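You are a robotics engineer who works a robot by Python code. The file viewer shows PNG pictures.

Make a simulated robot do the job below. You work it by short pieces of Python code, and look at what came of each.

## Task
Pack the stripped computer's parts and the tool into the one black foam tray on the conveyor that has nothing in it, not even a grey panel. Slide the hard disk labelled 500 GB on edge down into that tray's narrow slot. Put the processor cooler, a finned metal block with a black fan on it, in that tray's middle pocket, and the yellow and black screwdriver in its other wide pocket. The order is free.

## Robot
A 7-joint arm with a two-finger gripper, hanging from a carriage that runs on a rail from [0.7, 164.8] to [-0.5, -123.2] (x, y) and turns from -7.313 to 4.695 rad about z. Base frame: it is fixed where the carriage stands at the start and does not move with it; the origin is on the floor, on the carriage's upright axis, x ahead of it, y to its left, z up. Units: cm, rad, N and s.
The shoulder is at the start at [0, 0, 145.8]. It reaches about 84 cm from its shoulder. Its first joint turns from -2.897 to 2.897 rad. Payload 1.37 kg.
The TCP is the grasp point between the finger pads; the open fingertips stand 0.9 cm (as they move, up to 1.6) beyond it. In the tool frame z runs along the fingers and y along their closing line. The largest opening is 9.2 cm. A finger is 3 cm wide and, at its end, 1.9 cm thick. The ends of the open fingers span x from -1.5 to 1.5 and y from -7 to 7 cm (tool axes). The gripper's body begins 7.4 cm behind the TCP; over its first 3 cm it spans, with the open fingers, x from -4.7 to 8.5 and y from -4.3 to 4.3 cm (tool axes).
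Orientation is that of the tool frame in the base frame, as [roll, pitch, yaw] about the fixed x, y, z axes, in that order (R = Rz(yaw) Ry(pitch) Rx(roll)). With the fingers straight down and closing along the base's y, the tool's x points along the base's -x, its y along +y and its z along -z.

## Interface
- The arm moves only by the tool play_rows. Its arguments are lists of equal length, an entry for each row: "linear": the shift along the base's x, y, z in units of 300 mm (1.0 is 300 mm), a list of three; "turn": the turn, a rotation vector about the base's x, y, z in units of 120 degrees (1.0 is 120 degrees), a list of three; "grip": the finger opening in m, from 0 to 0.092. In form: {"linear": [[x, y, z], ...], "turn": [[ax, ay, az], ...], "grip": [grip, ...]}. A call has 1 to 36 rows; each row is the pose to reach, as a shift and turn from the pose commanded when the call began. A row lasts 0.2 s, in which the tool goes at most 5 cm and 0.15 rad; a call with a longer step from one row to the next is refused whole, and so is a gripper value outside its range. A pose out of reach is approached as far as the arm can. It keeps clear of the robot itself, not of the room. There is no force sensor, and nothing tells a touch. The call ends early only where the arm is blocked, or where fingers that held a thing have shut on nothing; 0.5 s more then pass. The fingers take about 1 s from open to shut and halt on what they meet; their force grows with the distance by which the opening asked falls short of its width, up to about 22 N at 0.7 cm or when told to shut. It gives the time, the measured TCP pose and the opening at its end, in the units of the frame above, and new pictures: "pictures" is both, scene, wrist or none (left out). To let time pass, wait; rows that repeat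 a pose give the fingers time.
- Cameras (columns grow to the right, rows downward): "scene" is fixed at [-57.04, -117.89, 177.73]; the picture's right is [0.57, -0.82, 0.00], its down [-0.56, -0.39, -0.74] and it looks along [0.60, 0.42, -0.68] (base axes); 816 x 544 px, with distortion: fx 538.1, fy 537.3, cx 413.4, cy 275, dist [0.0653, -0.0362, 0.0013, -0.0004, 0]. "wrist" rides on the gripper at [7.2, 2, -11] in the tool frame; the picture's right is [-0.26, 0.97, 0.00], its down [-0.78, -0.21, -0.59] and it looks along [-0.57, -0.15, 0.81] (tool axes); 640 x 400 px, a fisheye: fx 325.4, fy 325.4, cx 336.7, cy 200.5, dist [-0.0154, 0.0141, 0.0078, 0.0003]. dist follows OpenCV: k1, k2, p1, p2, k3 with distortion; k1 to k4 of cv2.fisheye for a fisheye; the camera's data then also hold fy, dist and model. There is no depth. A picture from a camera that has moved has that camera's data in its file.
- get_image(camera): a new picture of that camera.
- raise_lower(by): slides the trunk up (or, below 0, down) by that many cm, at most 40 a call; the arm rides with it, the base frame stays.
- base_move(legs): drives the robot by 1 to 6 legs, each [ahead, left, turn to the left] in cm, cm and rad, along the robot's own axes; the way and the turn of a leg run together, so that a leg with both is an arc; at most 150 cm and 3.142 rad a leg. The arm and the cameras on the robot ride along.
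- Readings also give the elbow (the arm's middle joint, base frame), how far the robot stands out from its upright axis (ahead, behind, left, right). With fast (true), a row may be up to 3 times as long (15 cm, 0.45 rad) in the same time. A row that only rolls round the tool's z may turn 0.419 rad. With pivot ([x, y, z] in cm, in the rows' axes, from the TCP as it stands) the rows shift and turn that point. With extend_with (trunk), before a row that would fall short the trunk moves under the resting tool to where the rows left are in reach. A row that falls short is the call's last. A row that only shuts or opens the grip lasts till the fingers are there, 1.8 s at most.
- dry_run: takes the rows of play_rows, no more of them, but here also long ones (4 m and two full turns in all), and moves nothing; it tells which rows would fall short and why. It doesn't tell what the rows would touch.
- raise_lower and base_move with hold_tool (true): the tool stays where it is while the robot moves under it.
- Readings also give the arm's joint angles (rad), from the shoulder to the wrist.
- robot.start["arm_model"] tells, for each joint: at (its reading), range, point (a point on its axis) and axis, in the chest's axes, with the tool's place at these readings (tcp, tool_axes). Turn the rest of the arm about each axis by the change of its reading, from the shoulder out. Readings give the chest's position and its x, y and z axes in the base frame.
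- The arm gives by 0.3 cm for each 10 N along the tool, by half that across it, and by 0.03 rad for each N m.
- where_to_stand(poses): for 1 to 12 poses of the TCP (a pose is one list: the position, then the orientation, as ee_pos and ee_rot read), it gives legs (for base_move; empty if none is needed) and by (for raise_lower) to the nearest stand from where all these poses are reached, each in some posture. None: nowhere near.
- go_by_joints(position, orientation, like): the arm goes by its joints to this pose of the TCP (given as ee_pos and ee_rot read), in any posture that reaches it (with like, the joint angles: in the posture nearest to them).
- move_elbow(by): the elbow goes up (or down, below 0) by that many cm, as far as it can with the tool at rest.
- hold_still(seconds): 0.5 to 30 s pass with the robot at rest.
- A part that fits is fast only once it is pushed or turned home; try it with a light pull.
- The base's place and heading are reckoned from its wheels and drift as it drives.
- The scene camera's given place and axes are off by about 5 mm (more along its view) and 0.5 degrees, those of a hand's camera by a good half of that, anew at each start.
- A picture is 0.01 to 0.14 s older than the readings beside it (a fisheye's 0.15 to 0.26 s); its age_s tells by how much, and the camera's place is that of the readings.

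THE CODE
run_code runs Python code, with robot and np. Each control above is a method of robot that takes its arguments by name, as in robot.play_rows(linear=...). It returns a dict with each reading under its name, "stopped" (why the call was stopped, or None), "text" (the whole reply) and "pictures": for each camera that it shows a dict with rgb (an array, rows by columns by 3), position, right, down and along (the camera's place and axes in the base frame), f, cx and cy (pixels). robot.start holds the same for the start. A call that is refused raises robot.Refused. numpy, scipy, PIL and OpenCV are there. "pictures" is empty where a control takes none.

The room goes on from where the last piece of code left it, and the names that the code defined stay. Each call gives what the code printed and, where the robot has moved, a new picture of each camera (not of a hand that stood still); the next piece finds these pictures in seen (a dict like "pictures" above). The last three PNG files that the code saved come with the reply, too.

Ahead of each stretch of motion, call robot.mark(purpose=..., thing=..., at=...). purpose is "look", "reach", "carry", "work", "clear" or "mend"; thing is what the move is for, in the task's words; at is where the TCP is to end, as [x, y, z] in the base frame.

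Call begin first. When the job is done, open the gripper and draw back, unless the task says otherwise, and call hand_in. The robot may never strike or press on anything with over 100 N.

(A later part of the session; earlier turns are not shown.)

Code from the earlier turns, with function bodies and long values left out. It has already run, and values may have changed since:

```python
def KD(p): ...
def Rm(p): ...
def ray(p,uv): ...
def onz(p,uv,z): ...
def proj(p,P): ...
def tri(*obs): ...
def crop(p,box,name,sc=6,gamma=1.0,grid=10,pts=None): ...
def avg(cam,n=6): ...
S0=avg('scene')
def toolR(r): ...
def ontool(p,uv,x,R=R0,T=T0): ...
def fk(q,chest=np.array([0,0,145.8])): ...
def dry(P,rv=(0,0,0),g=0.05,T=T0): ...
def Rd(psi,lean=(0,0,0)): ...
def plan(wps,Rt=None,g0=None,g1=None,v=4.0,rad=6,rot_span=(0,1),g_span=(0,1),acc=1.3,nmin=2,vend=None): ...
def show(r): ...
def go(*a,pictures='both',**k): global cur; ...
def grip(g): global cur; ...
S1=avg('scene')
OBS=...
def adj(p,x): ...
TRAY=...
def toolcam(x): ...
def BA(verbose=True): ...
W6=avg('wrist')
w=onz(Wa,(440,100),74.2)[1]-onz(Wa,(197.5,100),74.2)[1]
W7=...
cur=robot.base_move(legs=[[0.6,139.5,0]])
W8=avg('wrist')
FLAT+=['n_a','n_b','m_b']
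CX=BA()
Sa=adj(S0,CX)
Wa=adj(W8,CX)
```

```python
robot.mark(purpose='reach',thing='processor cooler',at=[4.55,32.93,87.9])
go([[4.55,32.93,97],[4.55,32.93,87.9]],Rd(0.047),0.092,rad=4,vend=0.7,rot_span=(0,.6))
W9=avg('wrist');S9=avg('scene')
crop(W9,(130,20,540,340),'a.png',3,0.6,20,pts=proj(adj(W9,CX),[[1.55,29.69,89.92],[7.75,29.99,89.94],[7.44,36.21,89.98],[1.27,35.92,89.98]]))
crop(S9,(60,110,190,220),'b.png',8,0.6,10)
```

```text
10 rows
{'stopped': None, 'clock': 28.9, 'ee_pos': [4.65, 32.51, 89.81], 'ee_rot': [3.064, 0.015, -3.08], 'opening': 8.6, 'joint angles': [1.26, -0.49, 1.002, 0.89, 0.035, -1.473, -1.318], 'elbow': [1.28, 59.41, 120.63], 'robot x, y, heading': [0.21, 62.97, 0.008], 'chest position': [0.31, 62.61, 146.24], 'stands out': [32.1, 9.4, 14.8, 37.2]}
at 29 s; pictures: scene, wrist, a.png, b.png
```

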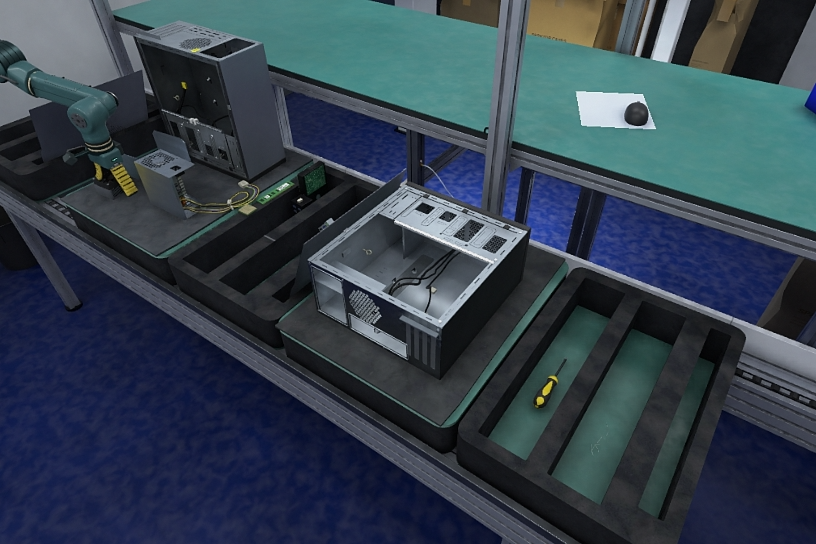

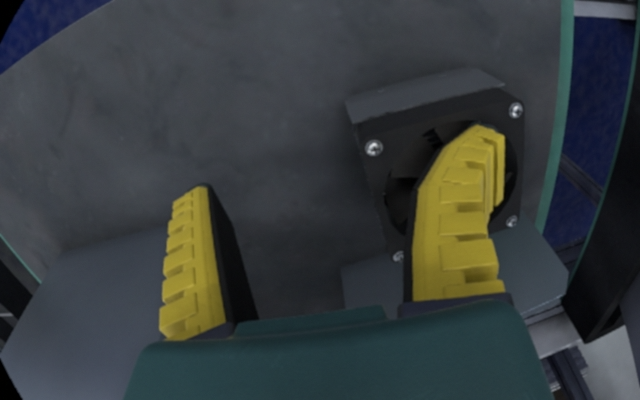

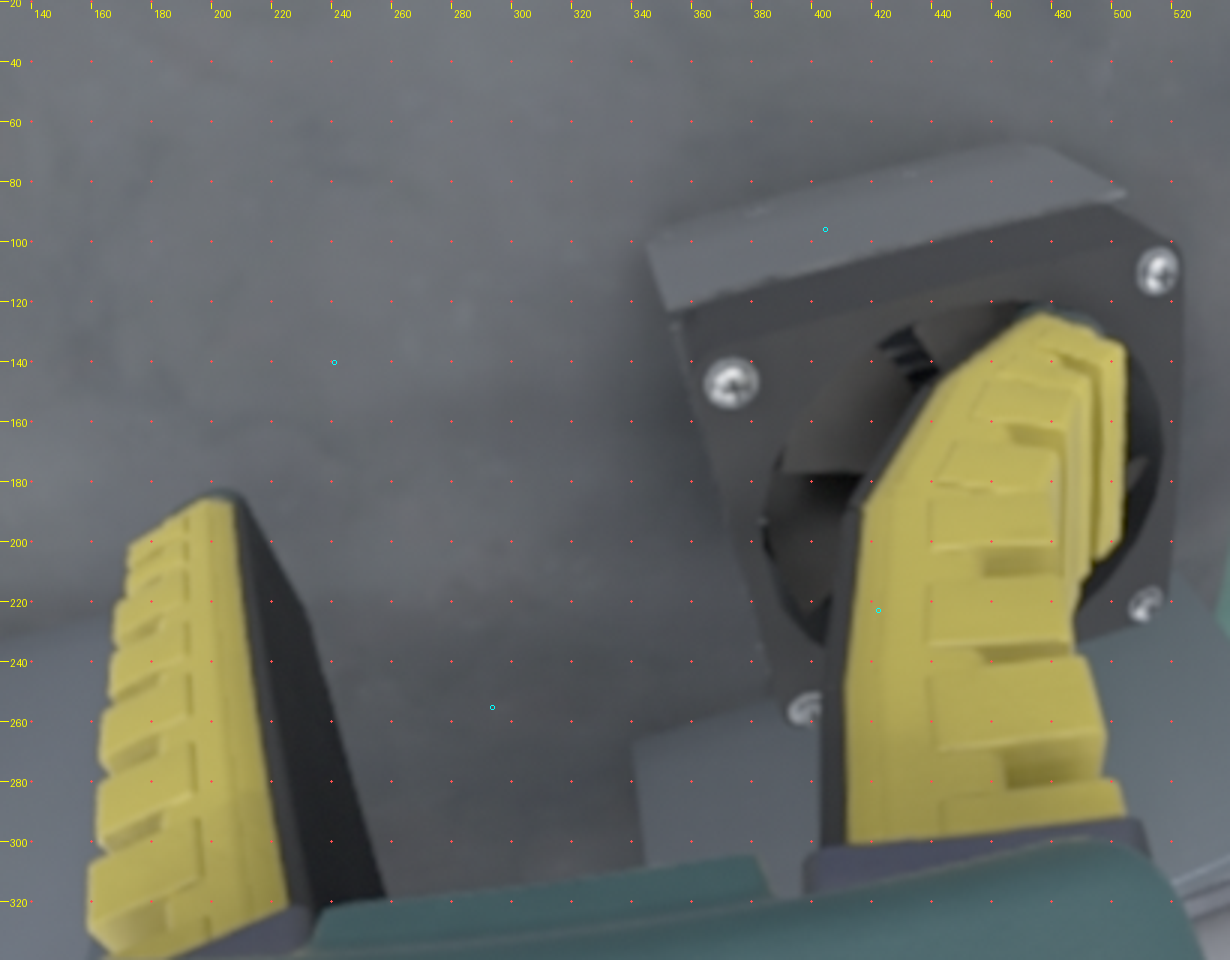

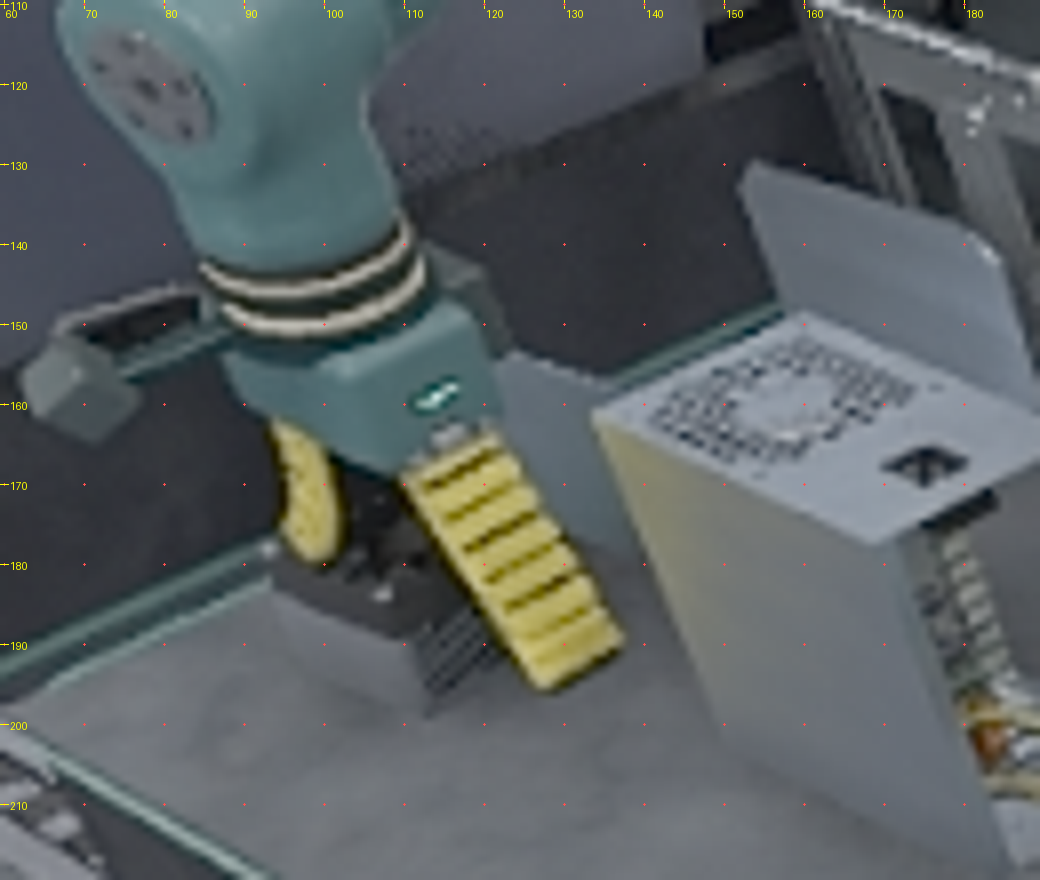

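```python
robot.mark(purpose='mend',thing='processor cooler',at=[4.55,32.93,94.5])
cur=robot.play_rows(linear=[[0,0,z/30] for z in (1.2,3.2,5.4,6.6)],turn=[[0,0,0]]*4,grip=[0.092]*4,pictures='both');show(cur)
W10=avg('wrist');S10=avg('scene')
crop(W10,(300,20,560,260),'a.png',5,0.6,10)
crop(S10,(60,110,190,220),'b.png',8,0.6,10)
```

```text
{'stopped': None, 'clock': 30.5, 'ee_pos': [4.51, 33.02, 94.59], 'ee_rot': [-3.14, 0.005, -3.092], 'opening': 9.2, 'joint angles': [1.236, -0.672, 1.122, 1.082, 0.003, -1.529, -1.278], 'elbow': [0.6, 62.35, 121.69], 'robot x, y, heading': [0.21, 62.96, 0.008], 'chest position': [0.31, 62.63, 146.19], 'stands out': [32.1, 10.0, 17.2, 36.8]}
at 30 s; pictures: scene, wrist, a.png, b.png
```

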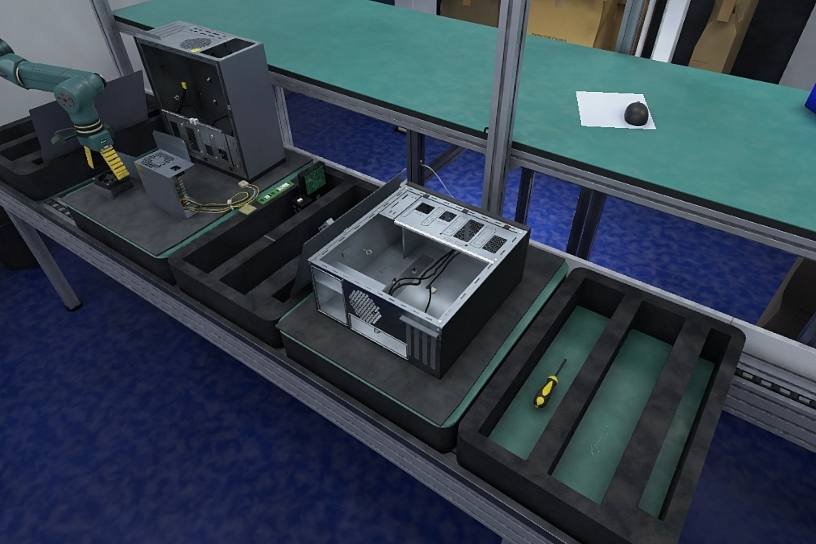

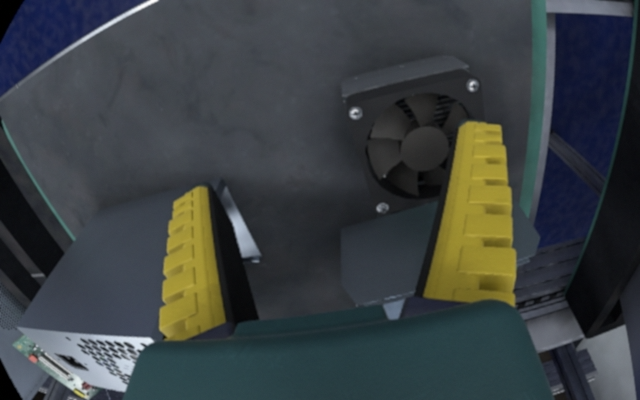

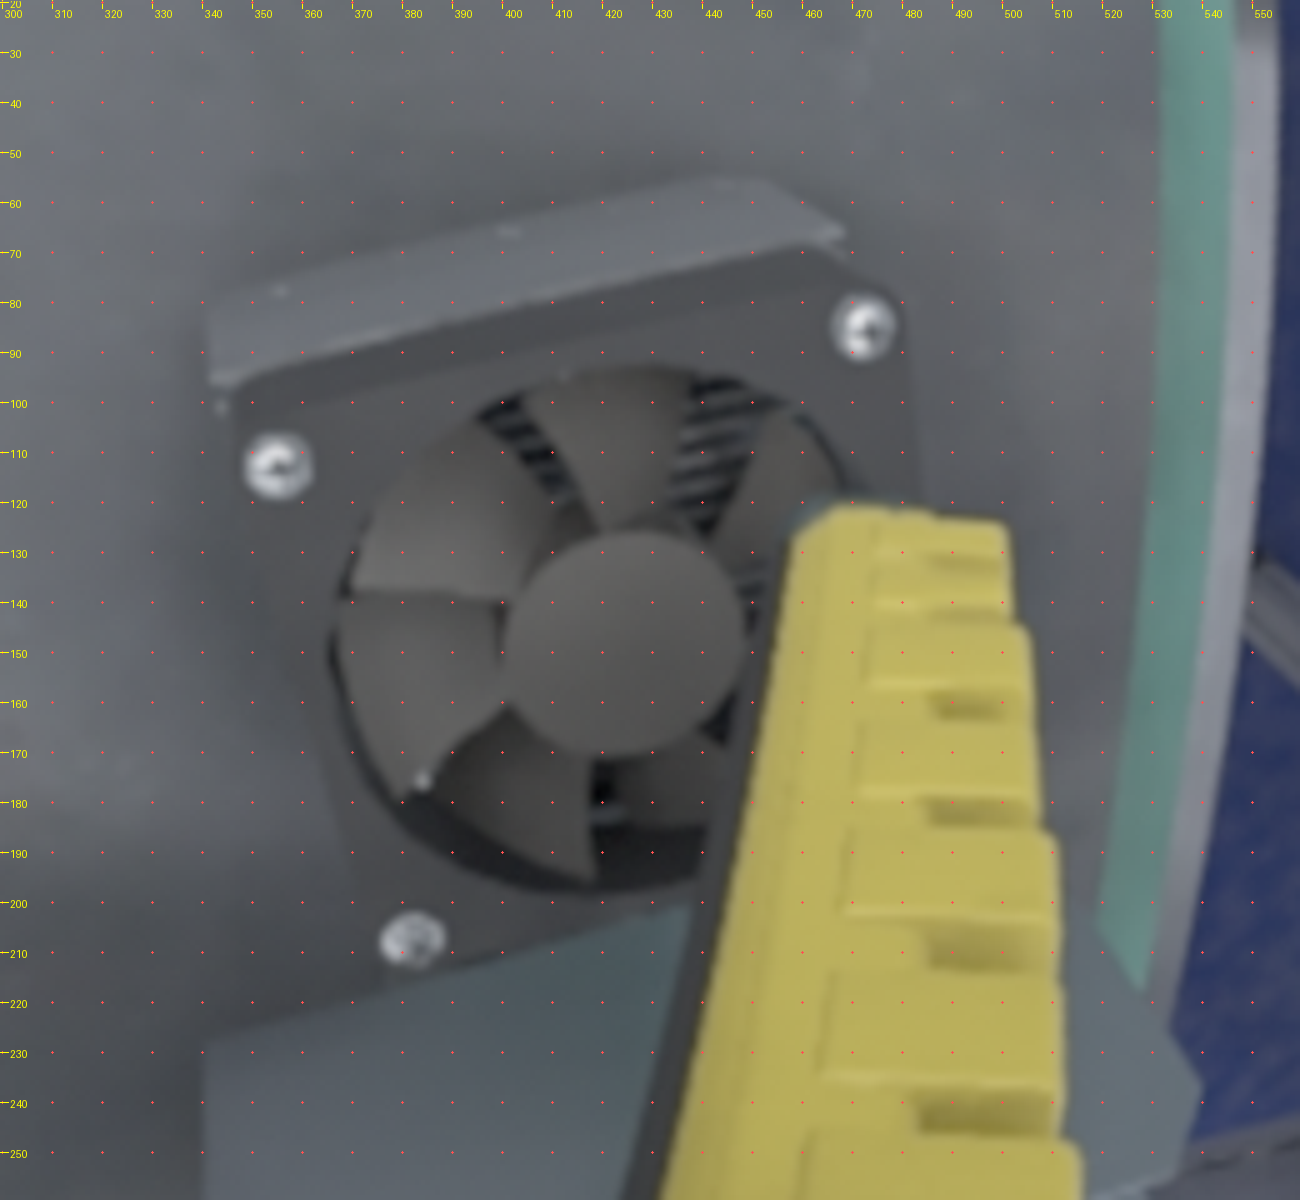

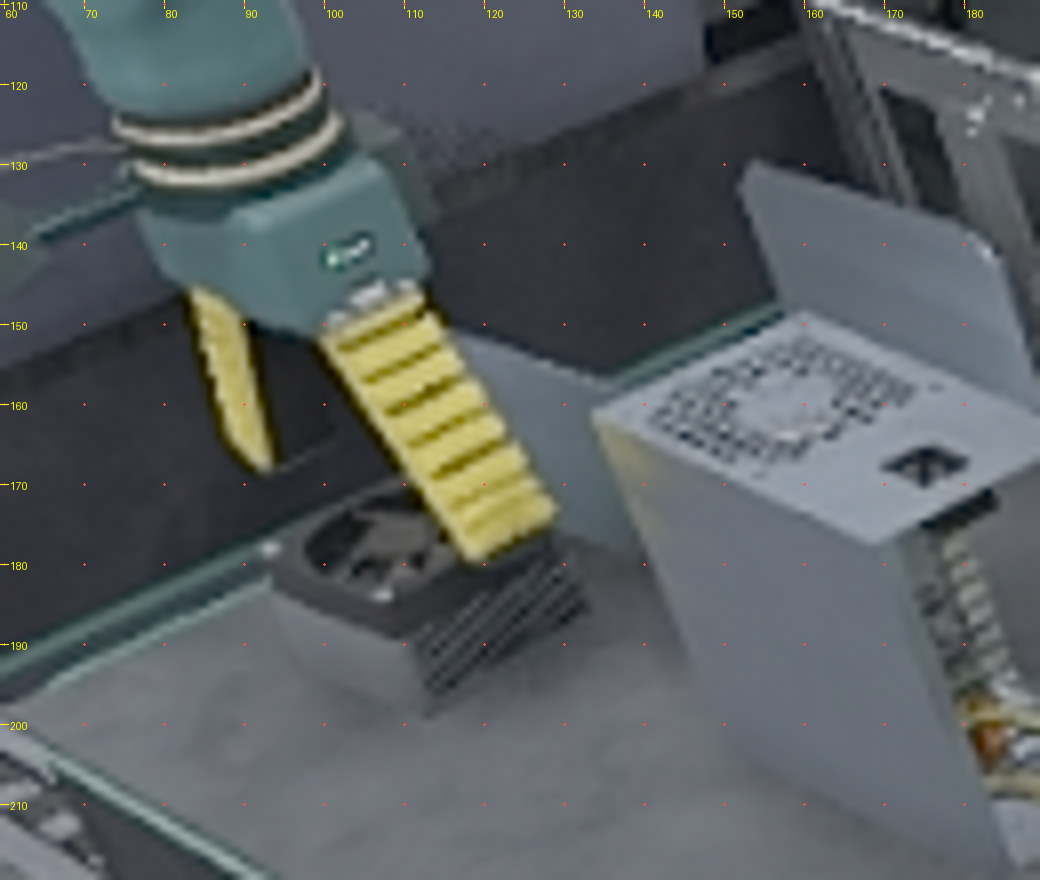

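```python
Wa=adj(W10,CX)
print(tri((Wa,(355.2,112.7)),(Sa,(107.3,183.7))),tri((Wa,(472.3,85)),(Sa,(93,178))))
c1,c4,c2=[onz(Wa,uv,89.95) for uv in [(355.2,112.7),(472.3,85),(382,207.5)]]
print(c1,c4,c2,(c4+c2)/2,np.linalg.norm(c4-c1),np.linalg.norm(c2-c1),np.arctan2(*(c2-c1)[1::-1]),np.arctan2(*(c4-c1)[1::-1])-np.pi/2)
print('sink top',[onz(Wa,uv,88.3).round(2) for uv in [(341,96),(469,66)]],'bottom',[onz(Wa,uv,84.7).round(2) for uv in [(340.5,81),(450,54)]])
print('cover',[onz(adj(W8,CX),uv,z).round(1) for uv,z in [((344,125),84.7),((450,86),84.7),((355,148),92.7),((478,108),92.7)]])
```

```text
(array([ 3.19, 34.46, 89.95]), [0.02, 0.02]) (array([ 2.68, 40.83, 89.85]), [0.02, 0.02])
[ 3.21266823 34.46018475 89.95      ] [ 2.66867683 40.79430818 89.95      ] [ 9.52188812 34.97529537 89.95      ] [ 6.09528247 37.88480178 89.95      ] 6.357440226778158 6.330212832387149 0.08146342172063187 0.0856724430185809
sink top [array([ 2.69, 33.85, 88.3 ]), array([ 2.07, 41.29, 88.3 ])] bottom [array([ 2.78, 33.84, 84.7 ]), array([ 2.09, 41.34, 84.7 ])]
cover [array([15.2, 31.2, 84.7]), array([13.1, 44.4, 84.7]), array([14.5, 32.3, 92.7]), array([12.9, 44.6, 92.7])]
at 30 s; pictures: none, as the robot has not moved
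```

```python
robot.mark(purpose='reach',thing='processor cooler',at=[6.05,37.87,87.8])
go([[6.05,37.87,93.8],[6.05,37.87,91.8]],Rd(0.083),0.092,rad=2,v=2.5)
W11=avg('wrist',3)
C4=[c1,c2,c2+c4-c1,c4]
crop(W11,(130,20,540,340),'a.png',3,0.6,20,pts=proj(adj(W11,CX),C4))
```

```text
5 rows
{'stopped': None, 'clock': 31.8, 'ee_pos': [6.05, 37.64, 91.67], 'ee_rot': [3.136, -0.005, -3.059], 'opening': 9.2, 'joint angles': [1.108, -0.806, 1.086, 1.155, -0.003, -1.442, -1.18], 'elbow': [-1.26, 65.95, 121.61], 'robot x, y, heading': [0.21, 62.96, 0.008], 'chest position': [0.31, 62.63, 146.2], 'stands out': [32.1, 12.4, 18.4, 32.0]}
at 32 s; pictures: scene, wrist, a.png
```

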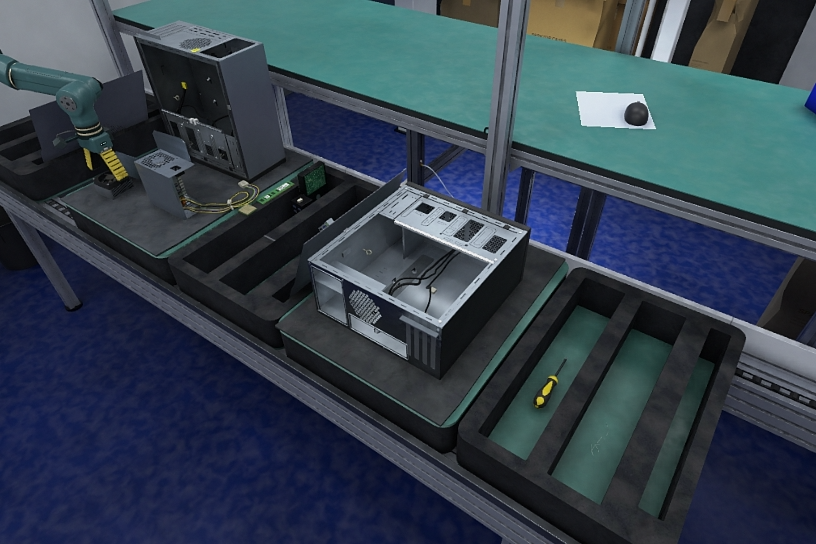

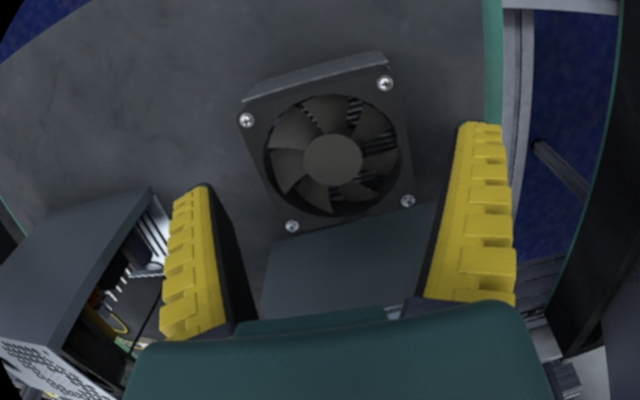

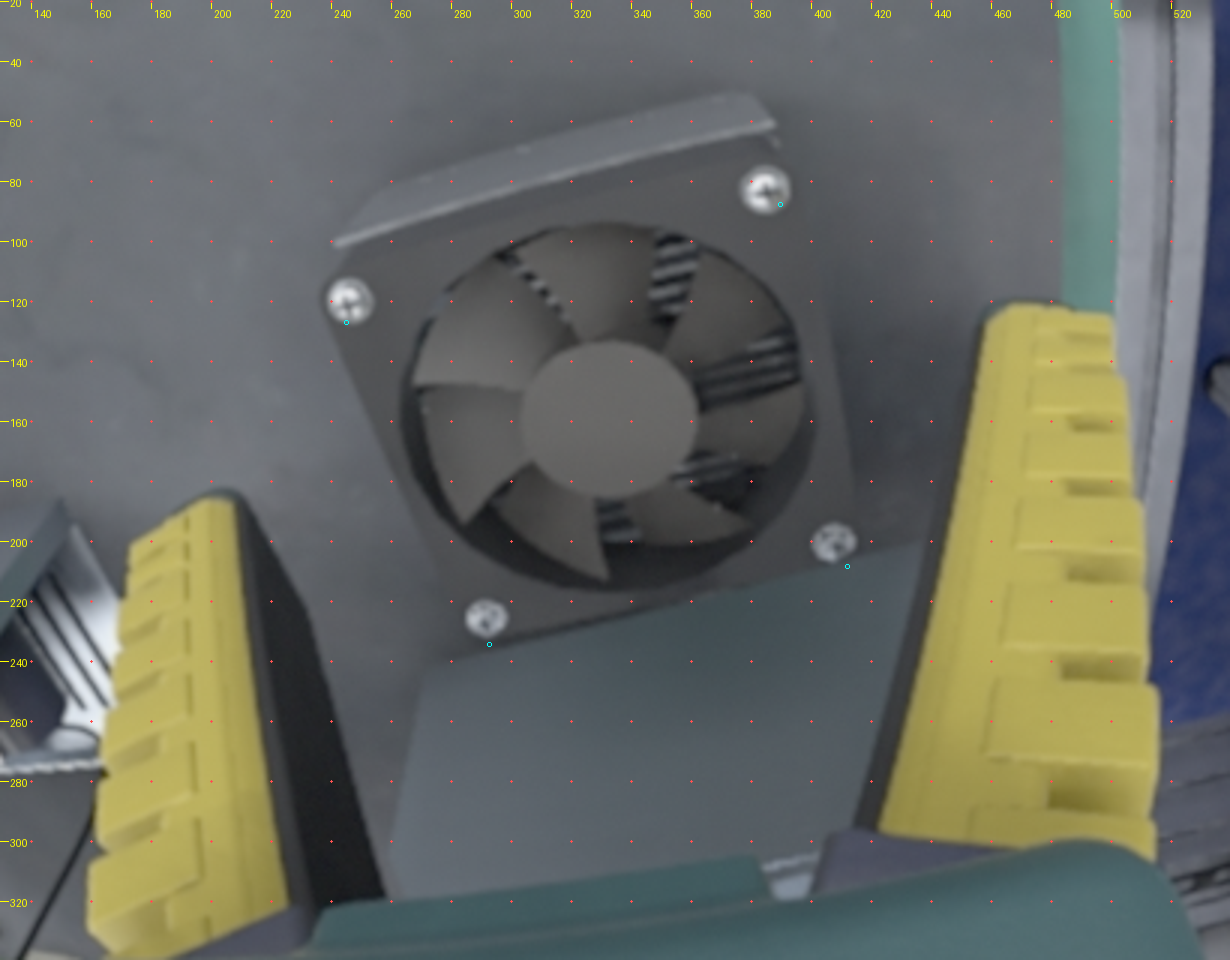

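```python
Wa=adj(W11,CX)
uvs=[(246,120),(291.7,225.3),(407.5,200),(384.7,82.7)]
for z in (89.3,89.6,89.95):
    P=np.array([onz(Wa,uv,z) for uv in uvs]);print(z,P.mean(0).round(2),np.linalg.norm(P-np.roll(P,1,0),axis=1).round(2))
P=np.array([onz(Wa,uv,89.6) for uv in uvs]);c=P.mean(0)
robot.mark(purpose='reach',thing='processor cooler',at=[c[0],c[1],87.7])
go([[c[0],c[1]-0.1,87.7]],None,0.092,v=2,vend=0.7)
W12=avg('wrist',3)
crop(W12,(130,20,540,340),'a.png',3,0.6,20,pts=proj(adj(W12,CX),P))
if abs(cur['ee_pos'][2]-87.7)<0.4 and cur['opening']>9:
    grip(0.0)
    W13=avg('wrist',3);crop(W13,(130,20,540,340),'b.png',3,0.6,20,pts=proj(adj(W13,CX),P))
```

```text
89.3 [ 6.01 37.78 89.3 ] [6.34 6.33 6.33 6.31]
89.6 [ 5.85 37.81 89.6 ] [6.2  6.19 6.19 6.17]
89.95 [ 5.66 37.85 89.95] [6.04 6.02 6.03 6.01]
4 rows
{'stopped': None, 'clock': 33.0, 'ee_pos': [5.9, 37.88, 87.72], 'ee_rot': [3.138, -0.002, -3.06], 'opening': 9.2, 'joint angles': [1.114, -0.723, 0.993, 1.058, -0.002, -1.33, -1.187], 'elbow': [-1.02, 65.18, 120.38], 'robot x, y, heading': [0.21, 62.96, 0.008], 'chest position': [0.31, 62.63, 146.2], 'stands out': [32.1, 12.0, 17.6, 31.9]}
{'stopped': None, 'clock': 34.2, 'ee_pos': [5.91, 37.85, 87.65], 'ee_rot': [3.137, -0.002, -3.06], 'opening': 7.56, 'joint angles': [1.114, -0.721, 0.991, 1.054, -0.002, -1.33, -1.187], 'elbow': [-0.99, 64.87, 120.31], 'robot x, y, heading': [0.21, 62.96, 0.008], 'chest position': [0.31, 62.64, 146.19], 'stands out': [32.1, 11.9, 17.6, 30.4]}
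at 34 s; pictures: scene, wrist, a.png, b.png
```

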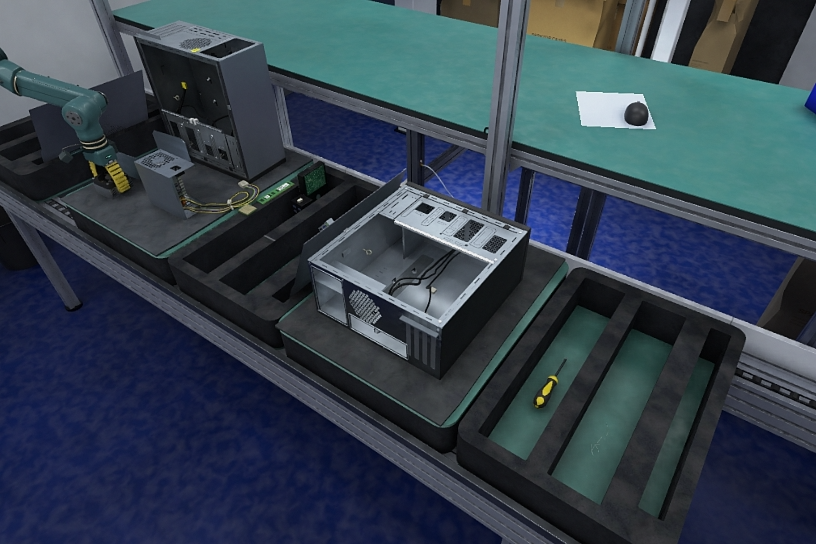

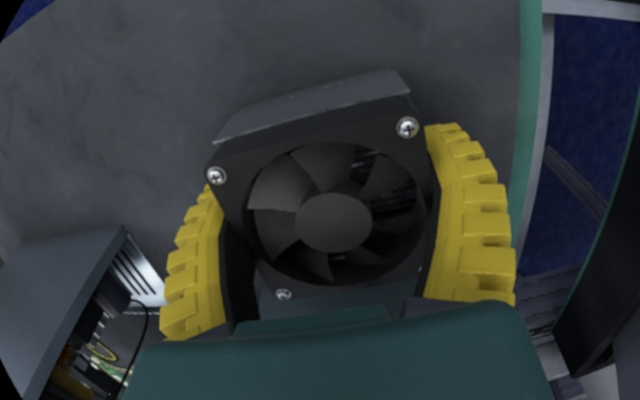

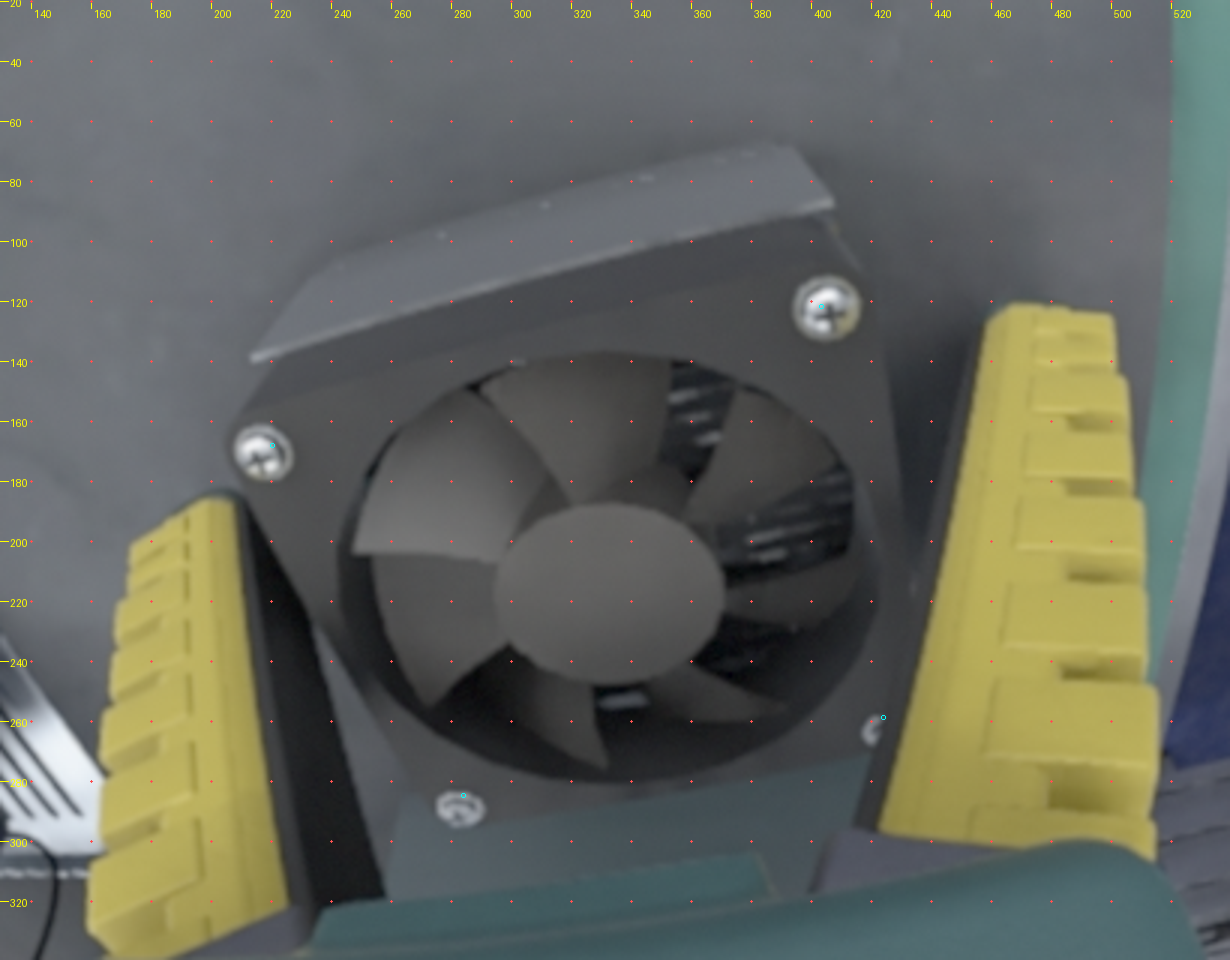

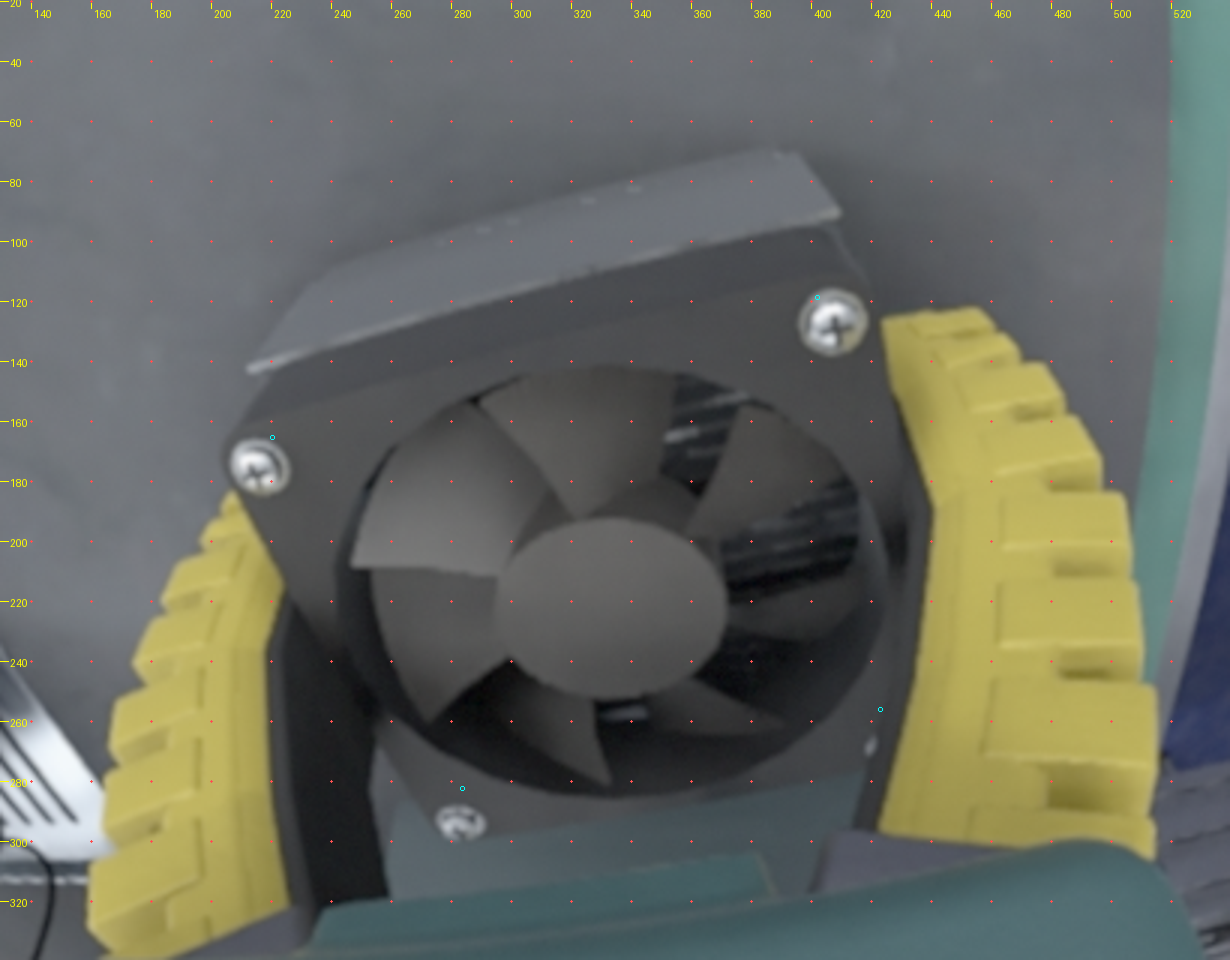

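```python
robot.mark(purpose='carry',thing='processor cooler',at=[16,-113.6,77.2])
go([[5.9,37.85,99],[17,33,111]],Rd(-np.pi/2),0.0,rad=6,rot_span=(0.15,1),acc=0.9)
W14=avg('wrist');S14=avg('scene')
crop(W14,(0,0,640,400),'a.png',2,0.6,50)
```

```text
21 rows
{'stopped': None, 'clock': 38.6, 'ee_pos': [17.09, 32.91, 111.12], 'ee_rot': [-3.137, 0.0, 1.574], 'opening': 7.56, 'joint angles': [0.883, -0.564, 1.377, 1.171, -0.005, -1.986, 0.691], 'elbow': [3.65, 58.74, 124.91], 'robot x, y, heading': [0.21, 62.96, 0.008], 'chest position': [0.31, 62.63, 146.19], 'stands out': [32.1, 13.4, 14.9, 34.4]}
at 39 s; pictures: scene, wrist, a.png
```

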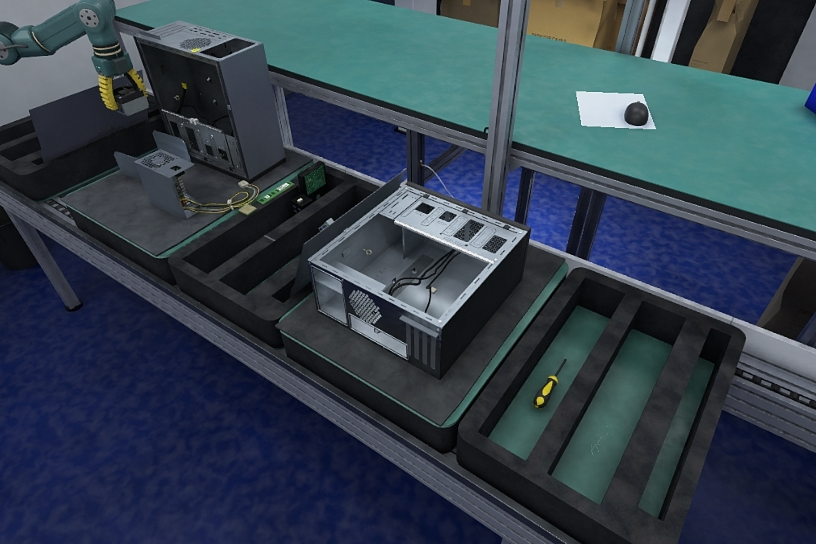

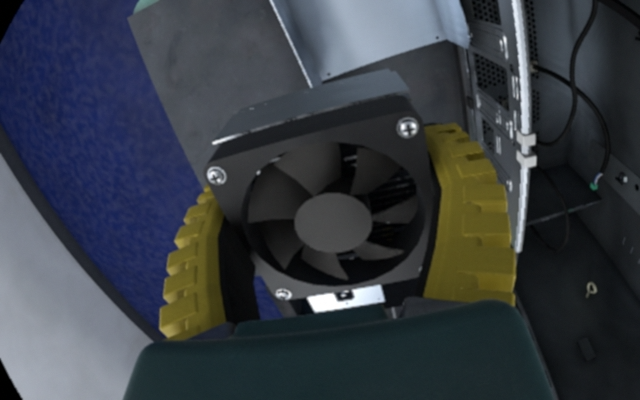

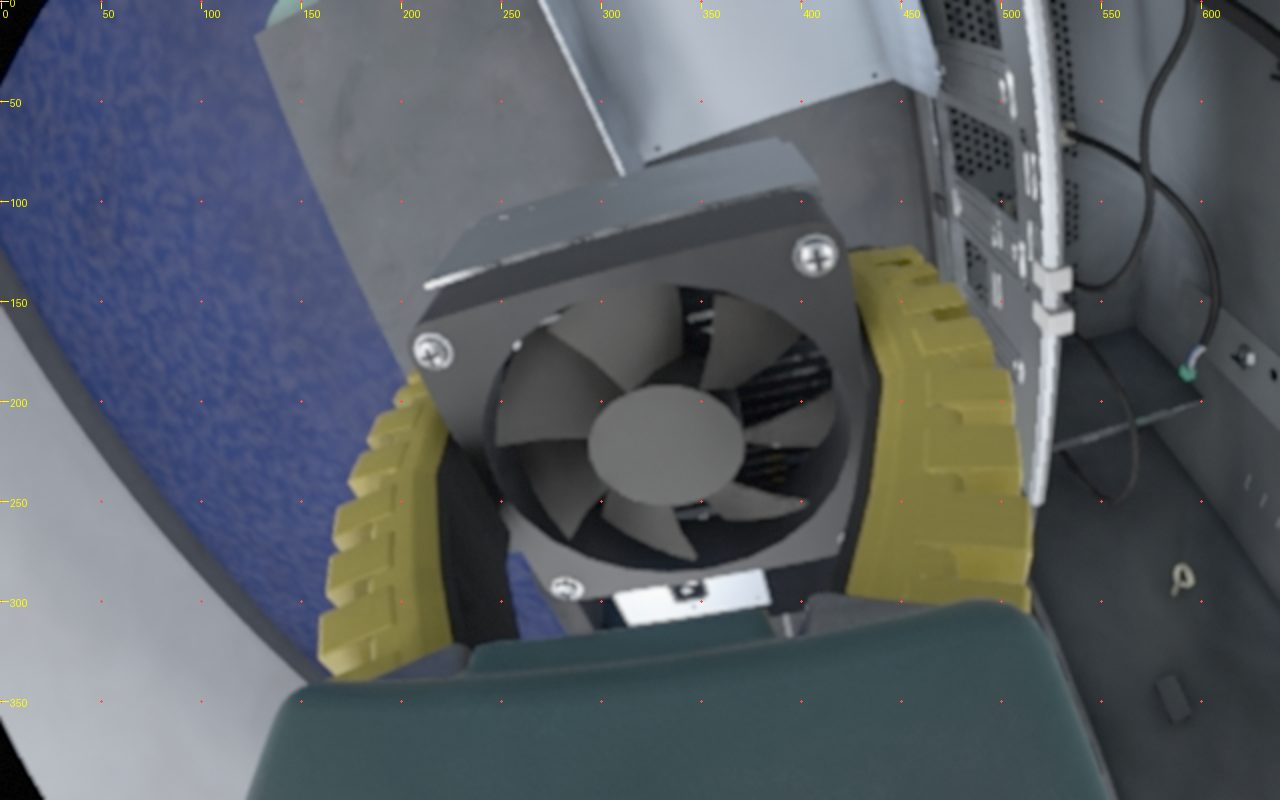

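```python
robot.mark(purpose='carry',thing='processor cooler',at=[16,-113.6,77.2])
cur=robot.base_move(legs=[[-1.7,-146.3,0]]);show(cur)
W15=avg('wrist');S15=avg('scene')
L=[[x,y,84.2] for x in np.arange(-3.4,51,3) for y in(-94.2,-104.45,-108.55,-118.6,-123.9,-128.1)]
crop(W15,(0,0,640,400),'a.png',2,0.6,50,pts=proj(adj(W15,CX),L))
crop(S15,(450,250,760,544),'b.png',4,0.5,20,pts=list(TRAY.values()))
```

```text
{'stopped': None, 'clock': 45.9, 'ee_pos': [16.38, -111.9, 111.11], 'ee_rot': [-3.137, 0.0, 1.577], 'opening': 7.51, 'joint angles': [0.883, -0.564, 1.377, 1.171, -0.005, -1.986, 0.689], 'elbow': [3.38, -86.3, 124.73], 'robot x, y, heading': [-0.69, -82.56, 0.011], 'chest position': [-0.31, -82.38, 146.23], 'stands out': [32.1, 13.4, 14.9, 34.4]}
at 46 s; pictures: scene, wrist, a.png, b.png
```

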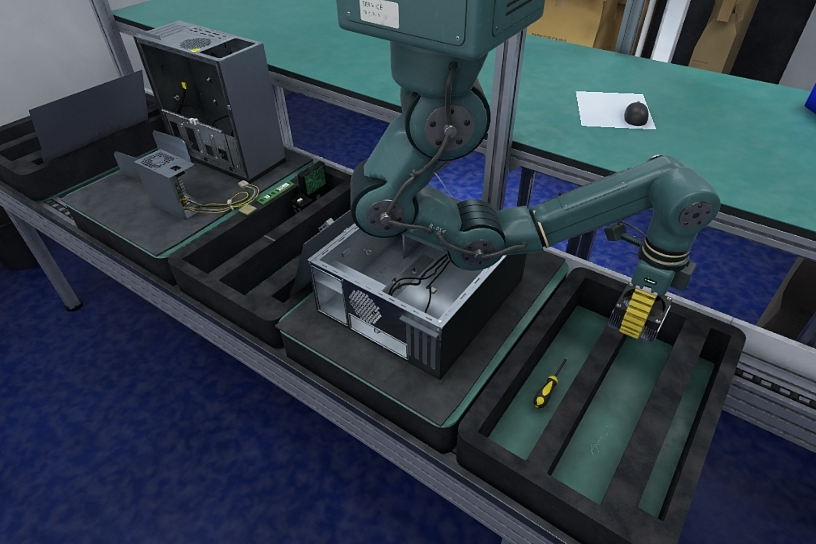

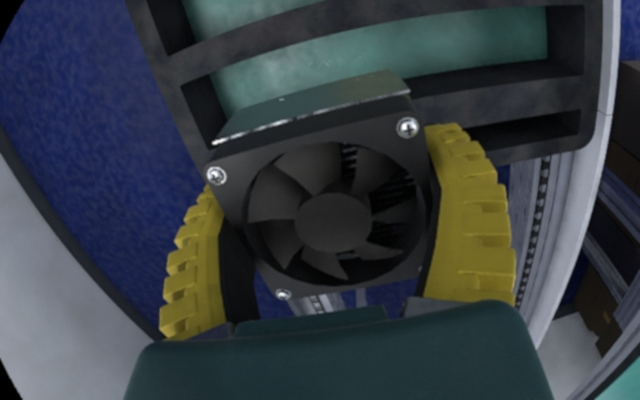

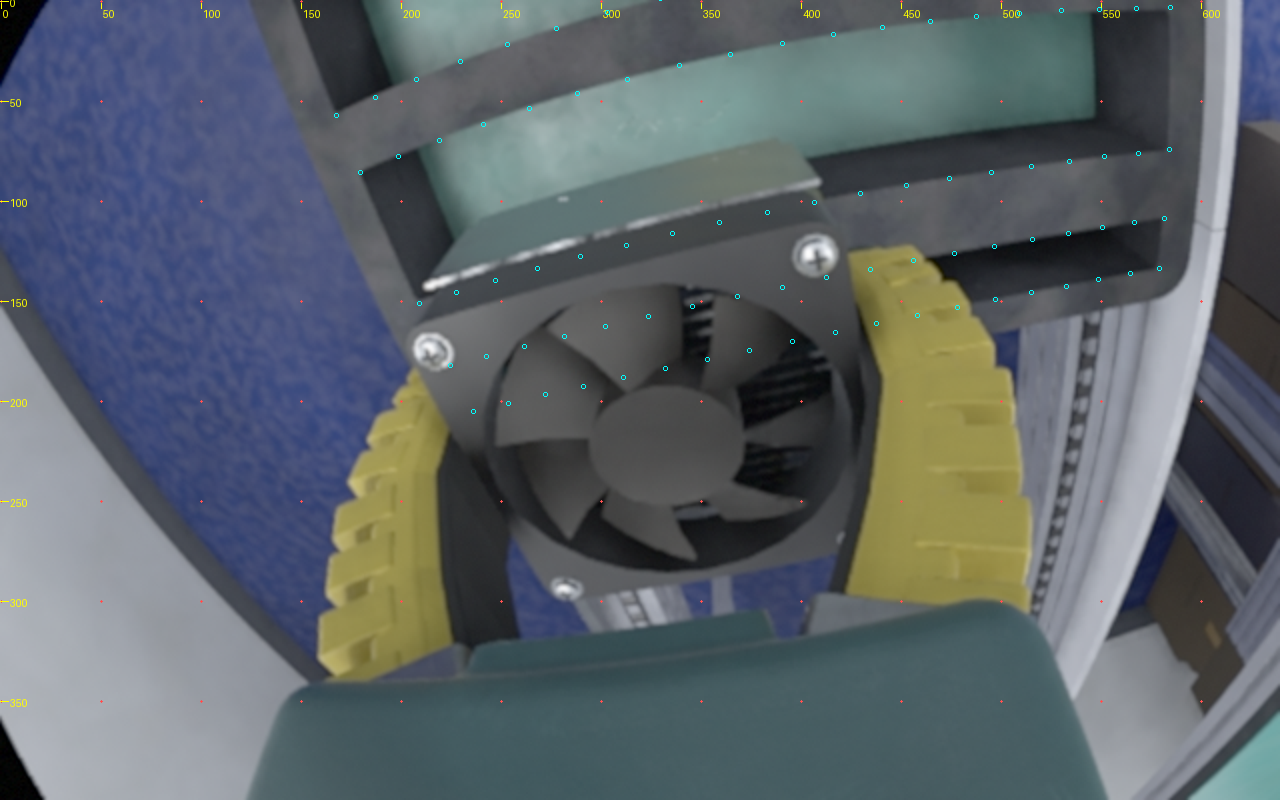

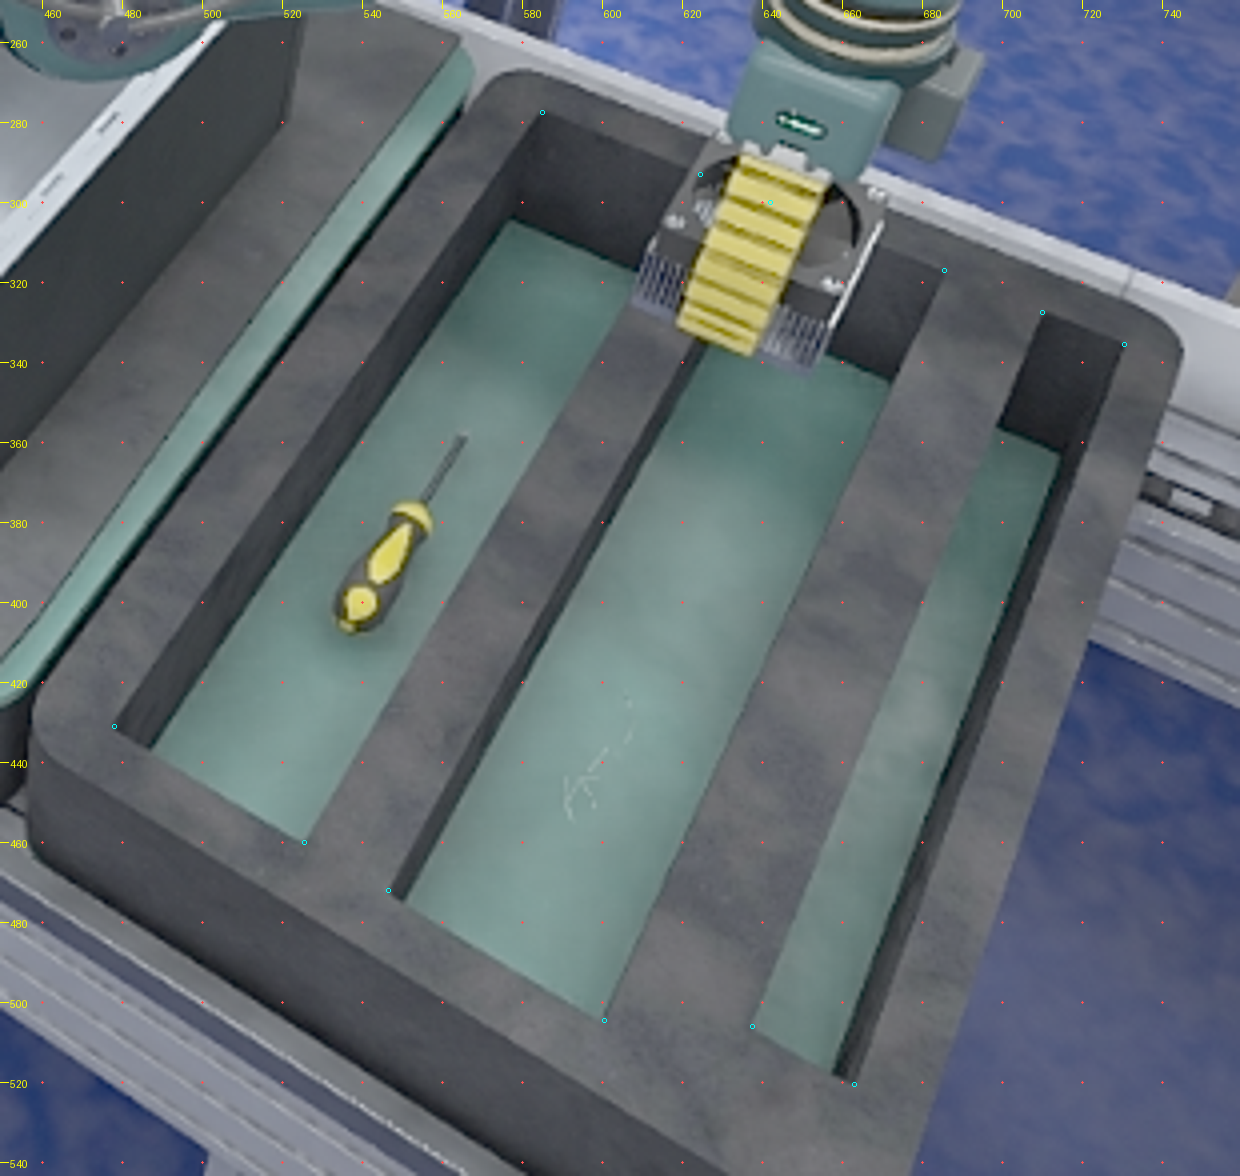

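```python
robot.mark(purpose='carry',thing='processor cooler',at=[16,-113.6,77.1])
go([[16,-113.6,97],[16,-113.6,89]],Rd(-np.pi/2),0.0,rad=4,acc=1.0)
W16=avg('wrist',3);S16=avg('scene',3)
crop(W16,(0,0,640,400),'a.png',2,0.6,50,pts=proj(adj(W16,CX),L))
crop(S16,(450,250,760,544),'b.png',4,0.5,20,pts=list(TRAY.values()))
```

```text
10 rows
{'stopped': None, 'clock': 48.3, 'ee_pos': [16.05, -113.46, 88.86], 'ee_rot': [-3.137, 0.002, 1.569], 'opening': 7.51, 'joint angles': [0.923, -0.297, 0.876, 0.784, -0.003, -1.363, 0.661], 'elbow': [4.1, -87.88, 120.54], 'robot x, y, heading': [-0.69, -82.58, 0.011], 'chest position': [-0.32, -82.23, 146.61], 'stands out': [32.1, 10.7, 12.0, 36.1]}
at 48 s; pictures: scene, wrist, a.png, b.png
```

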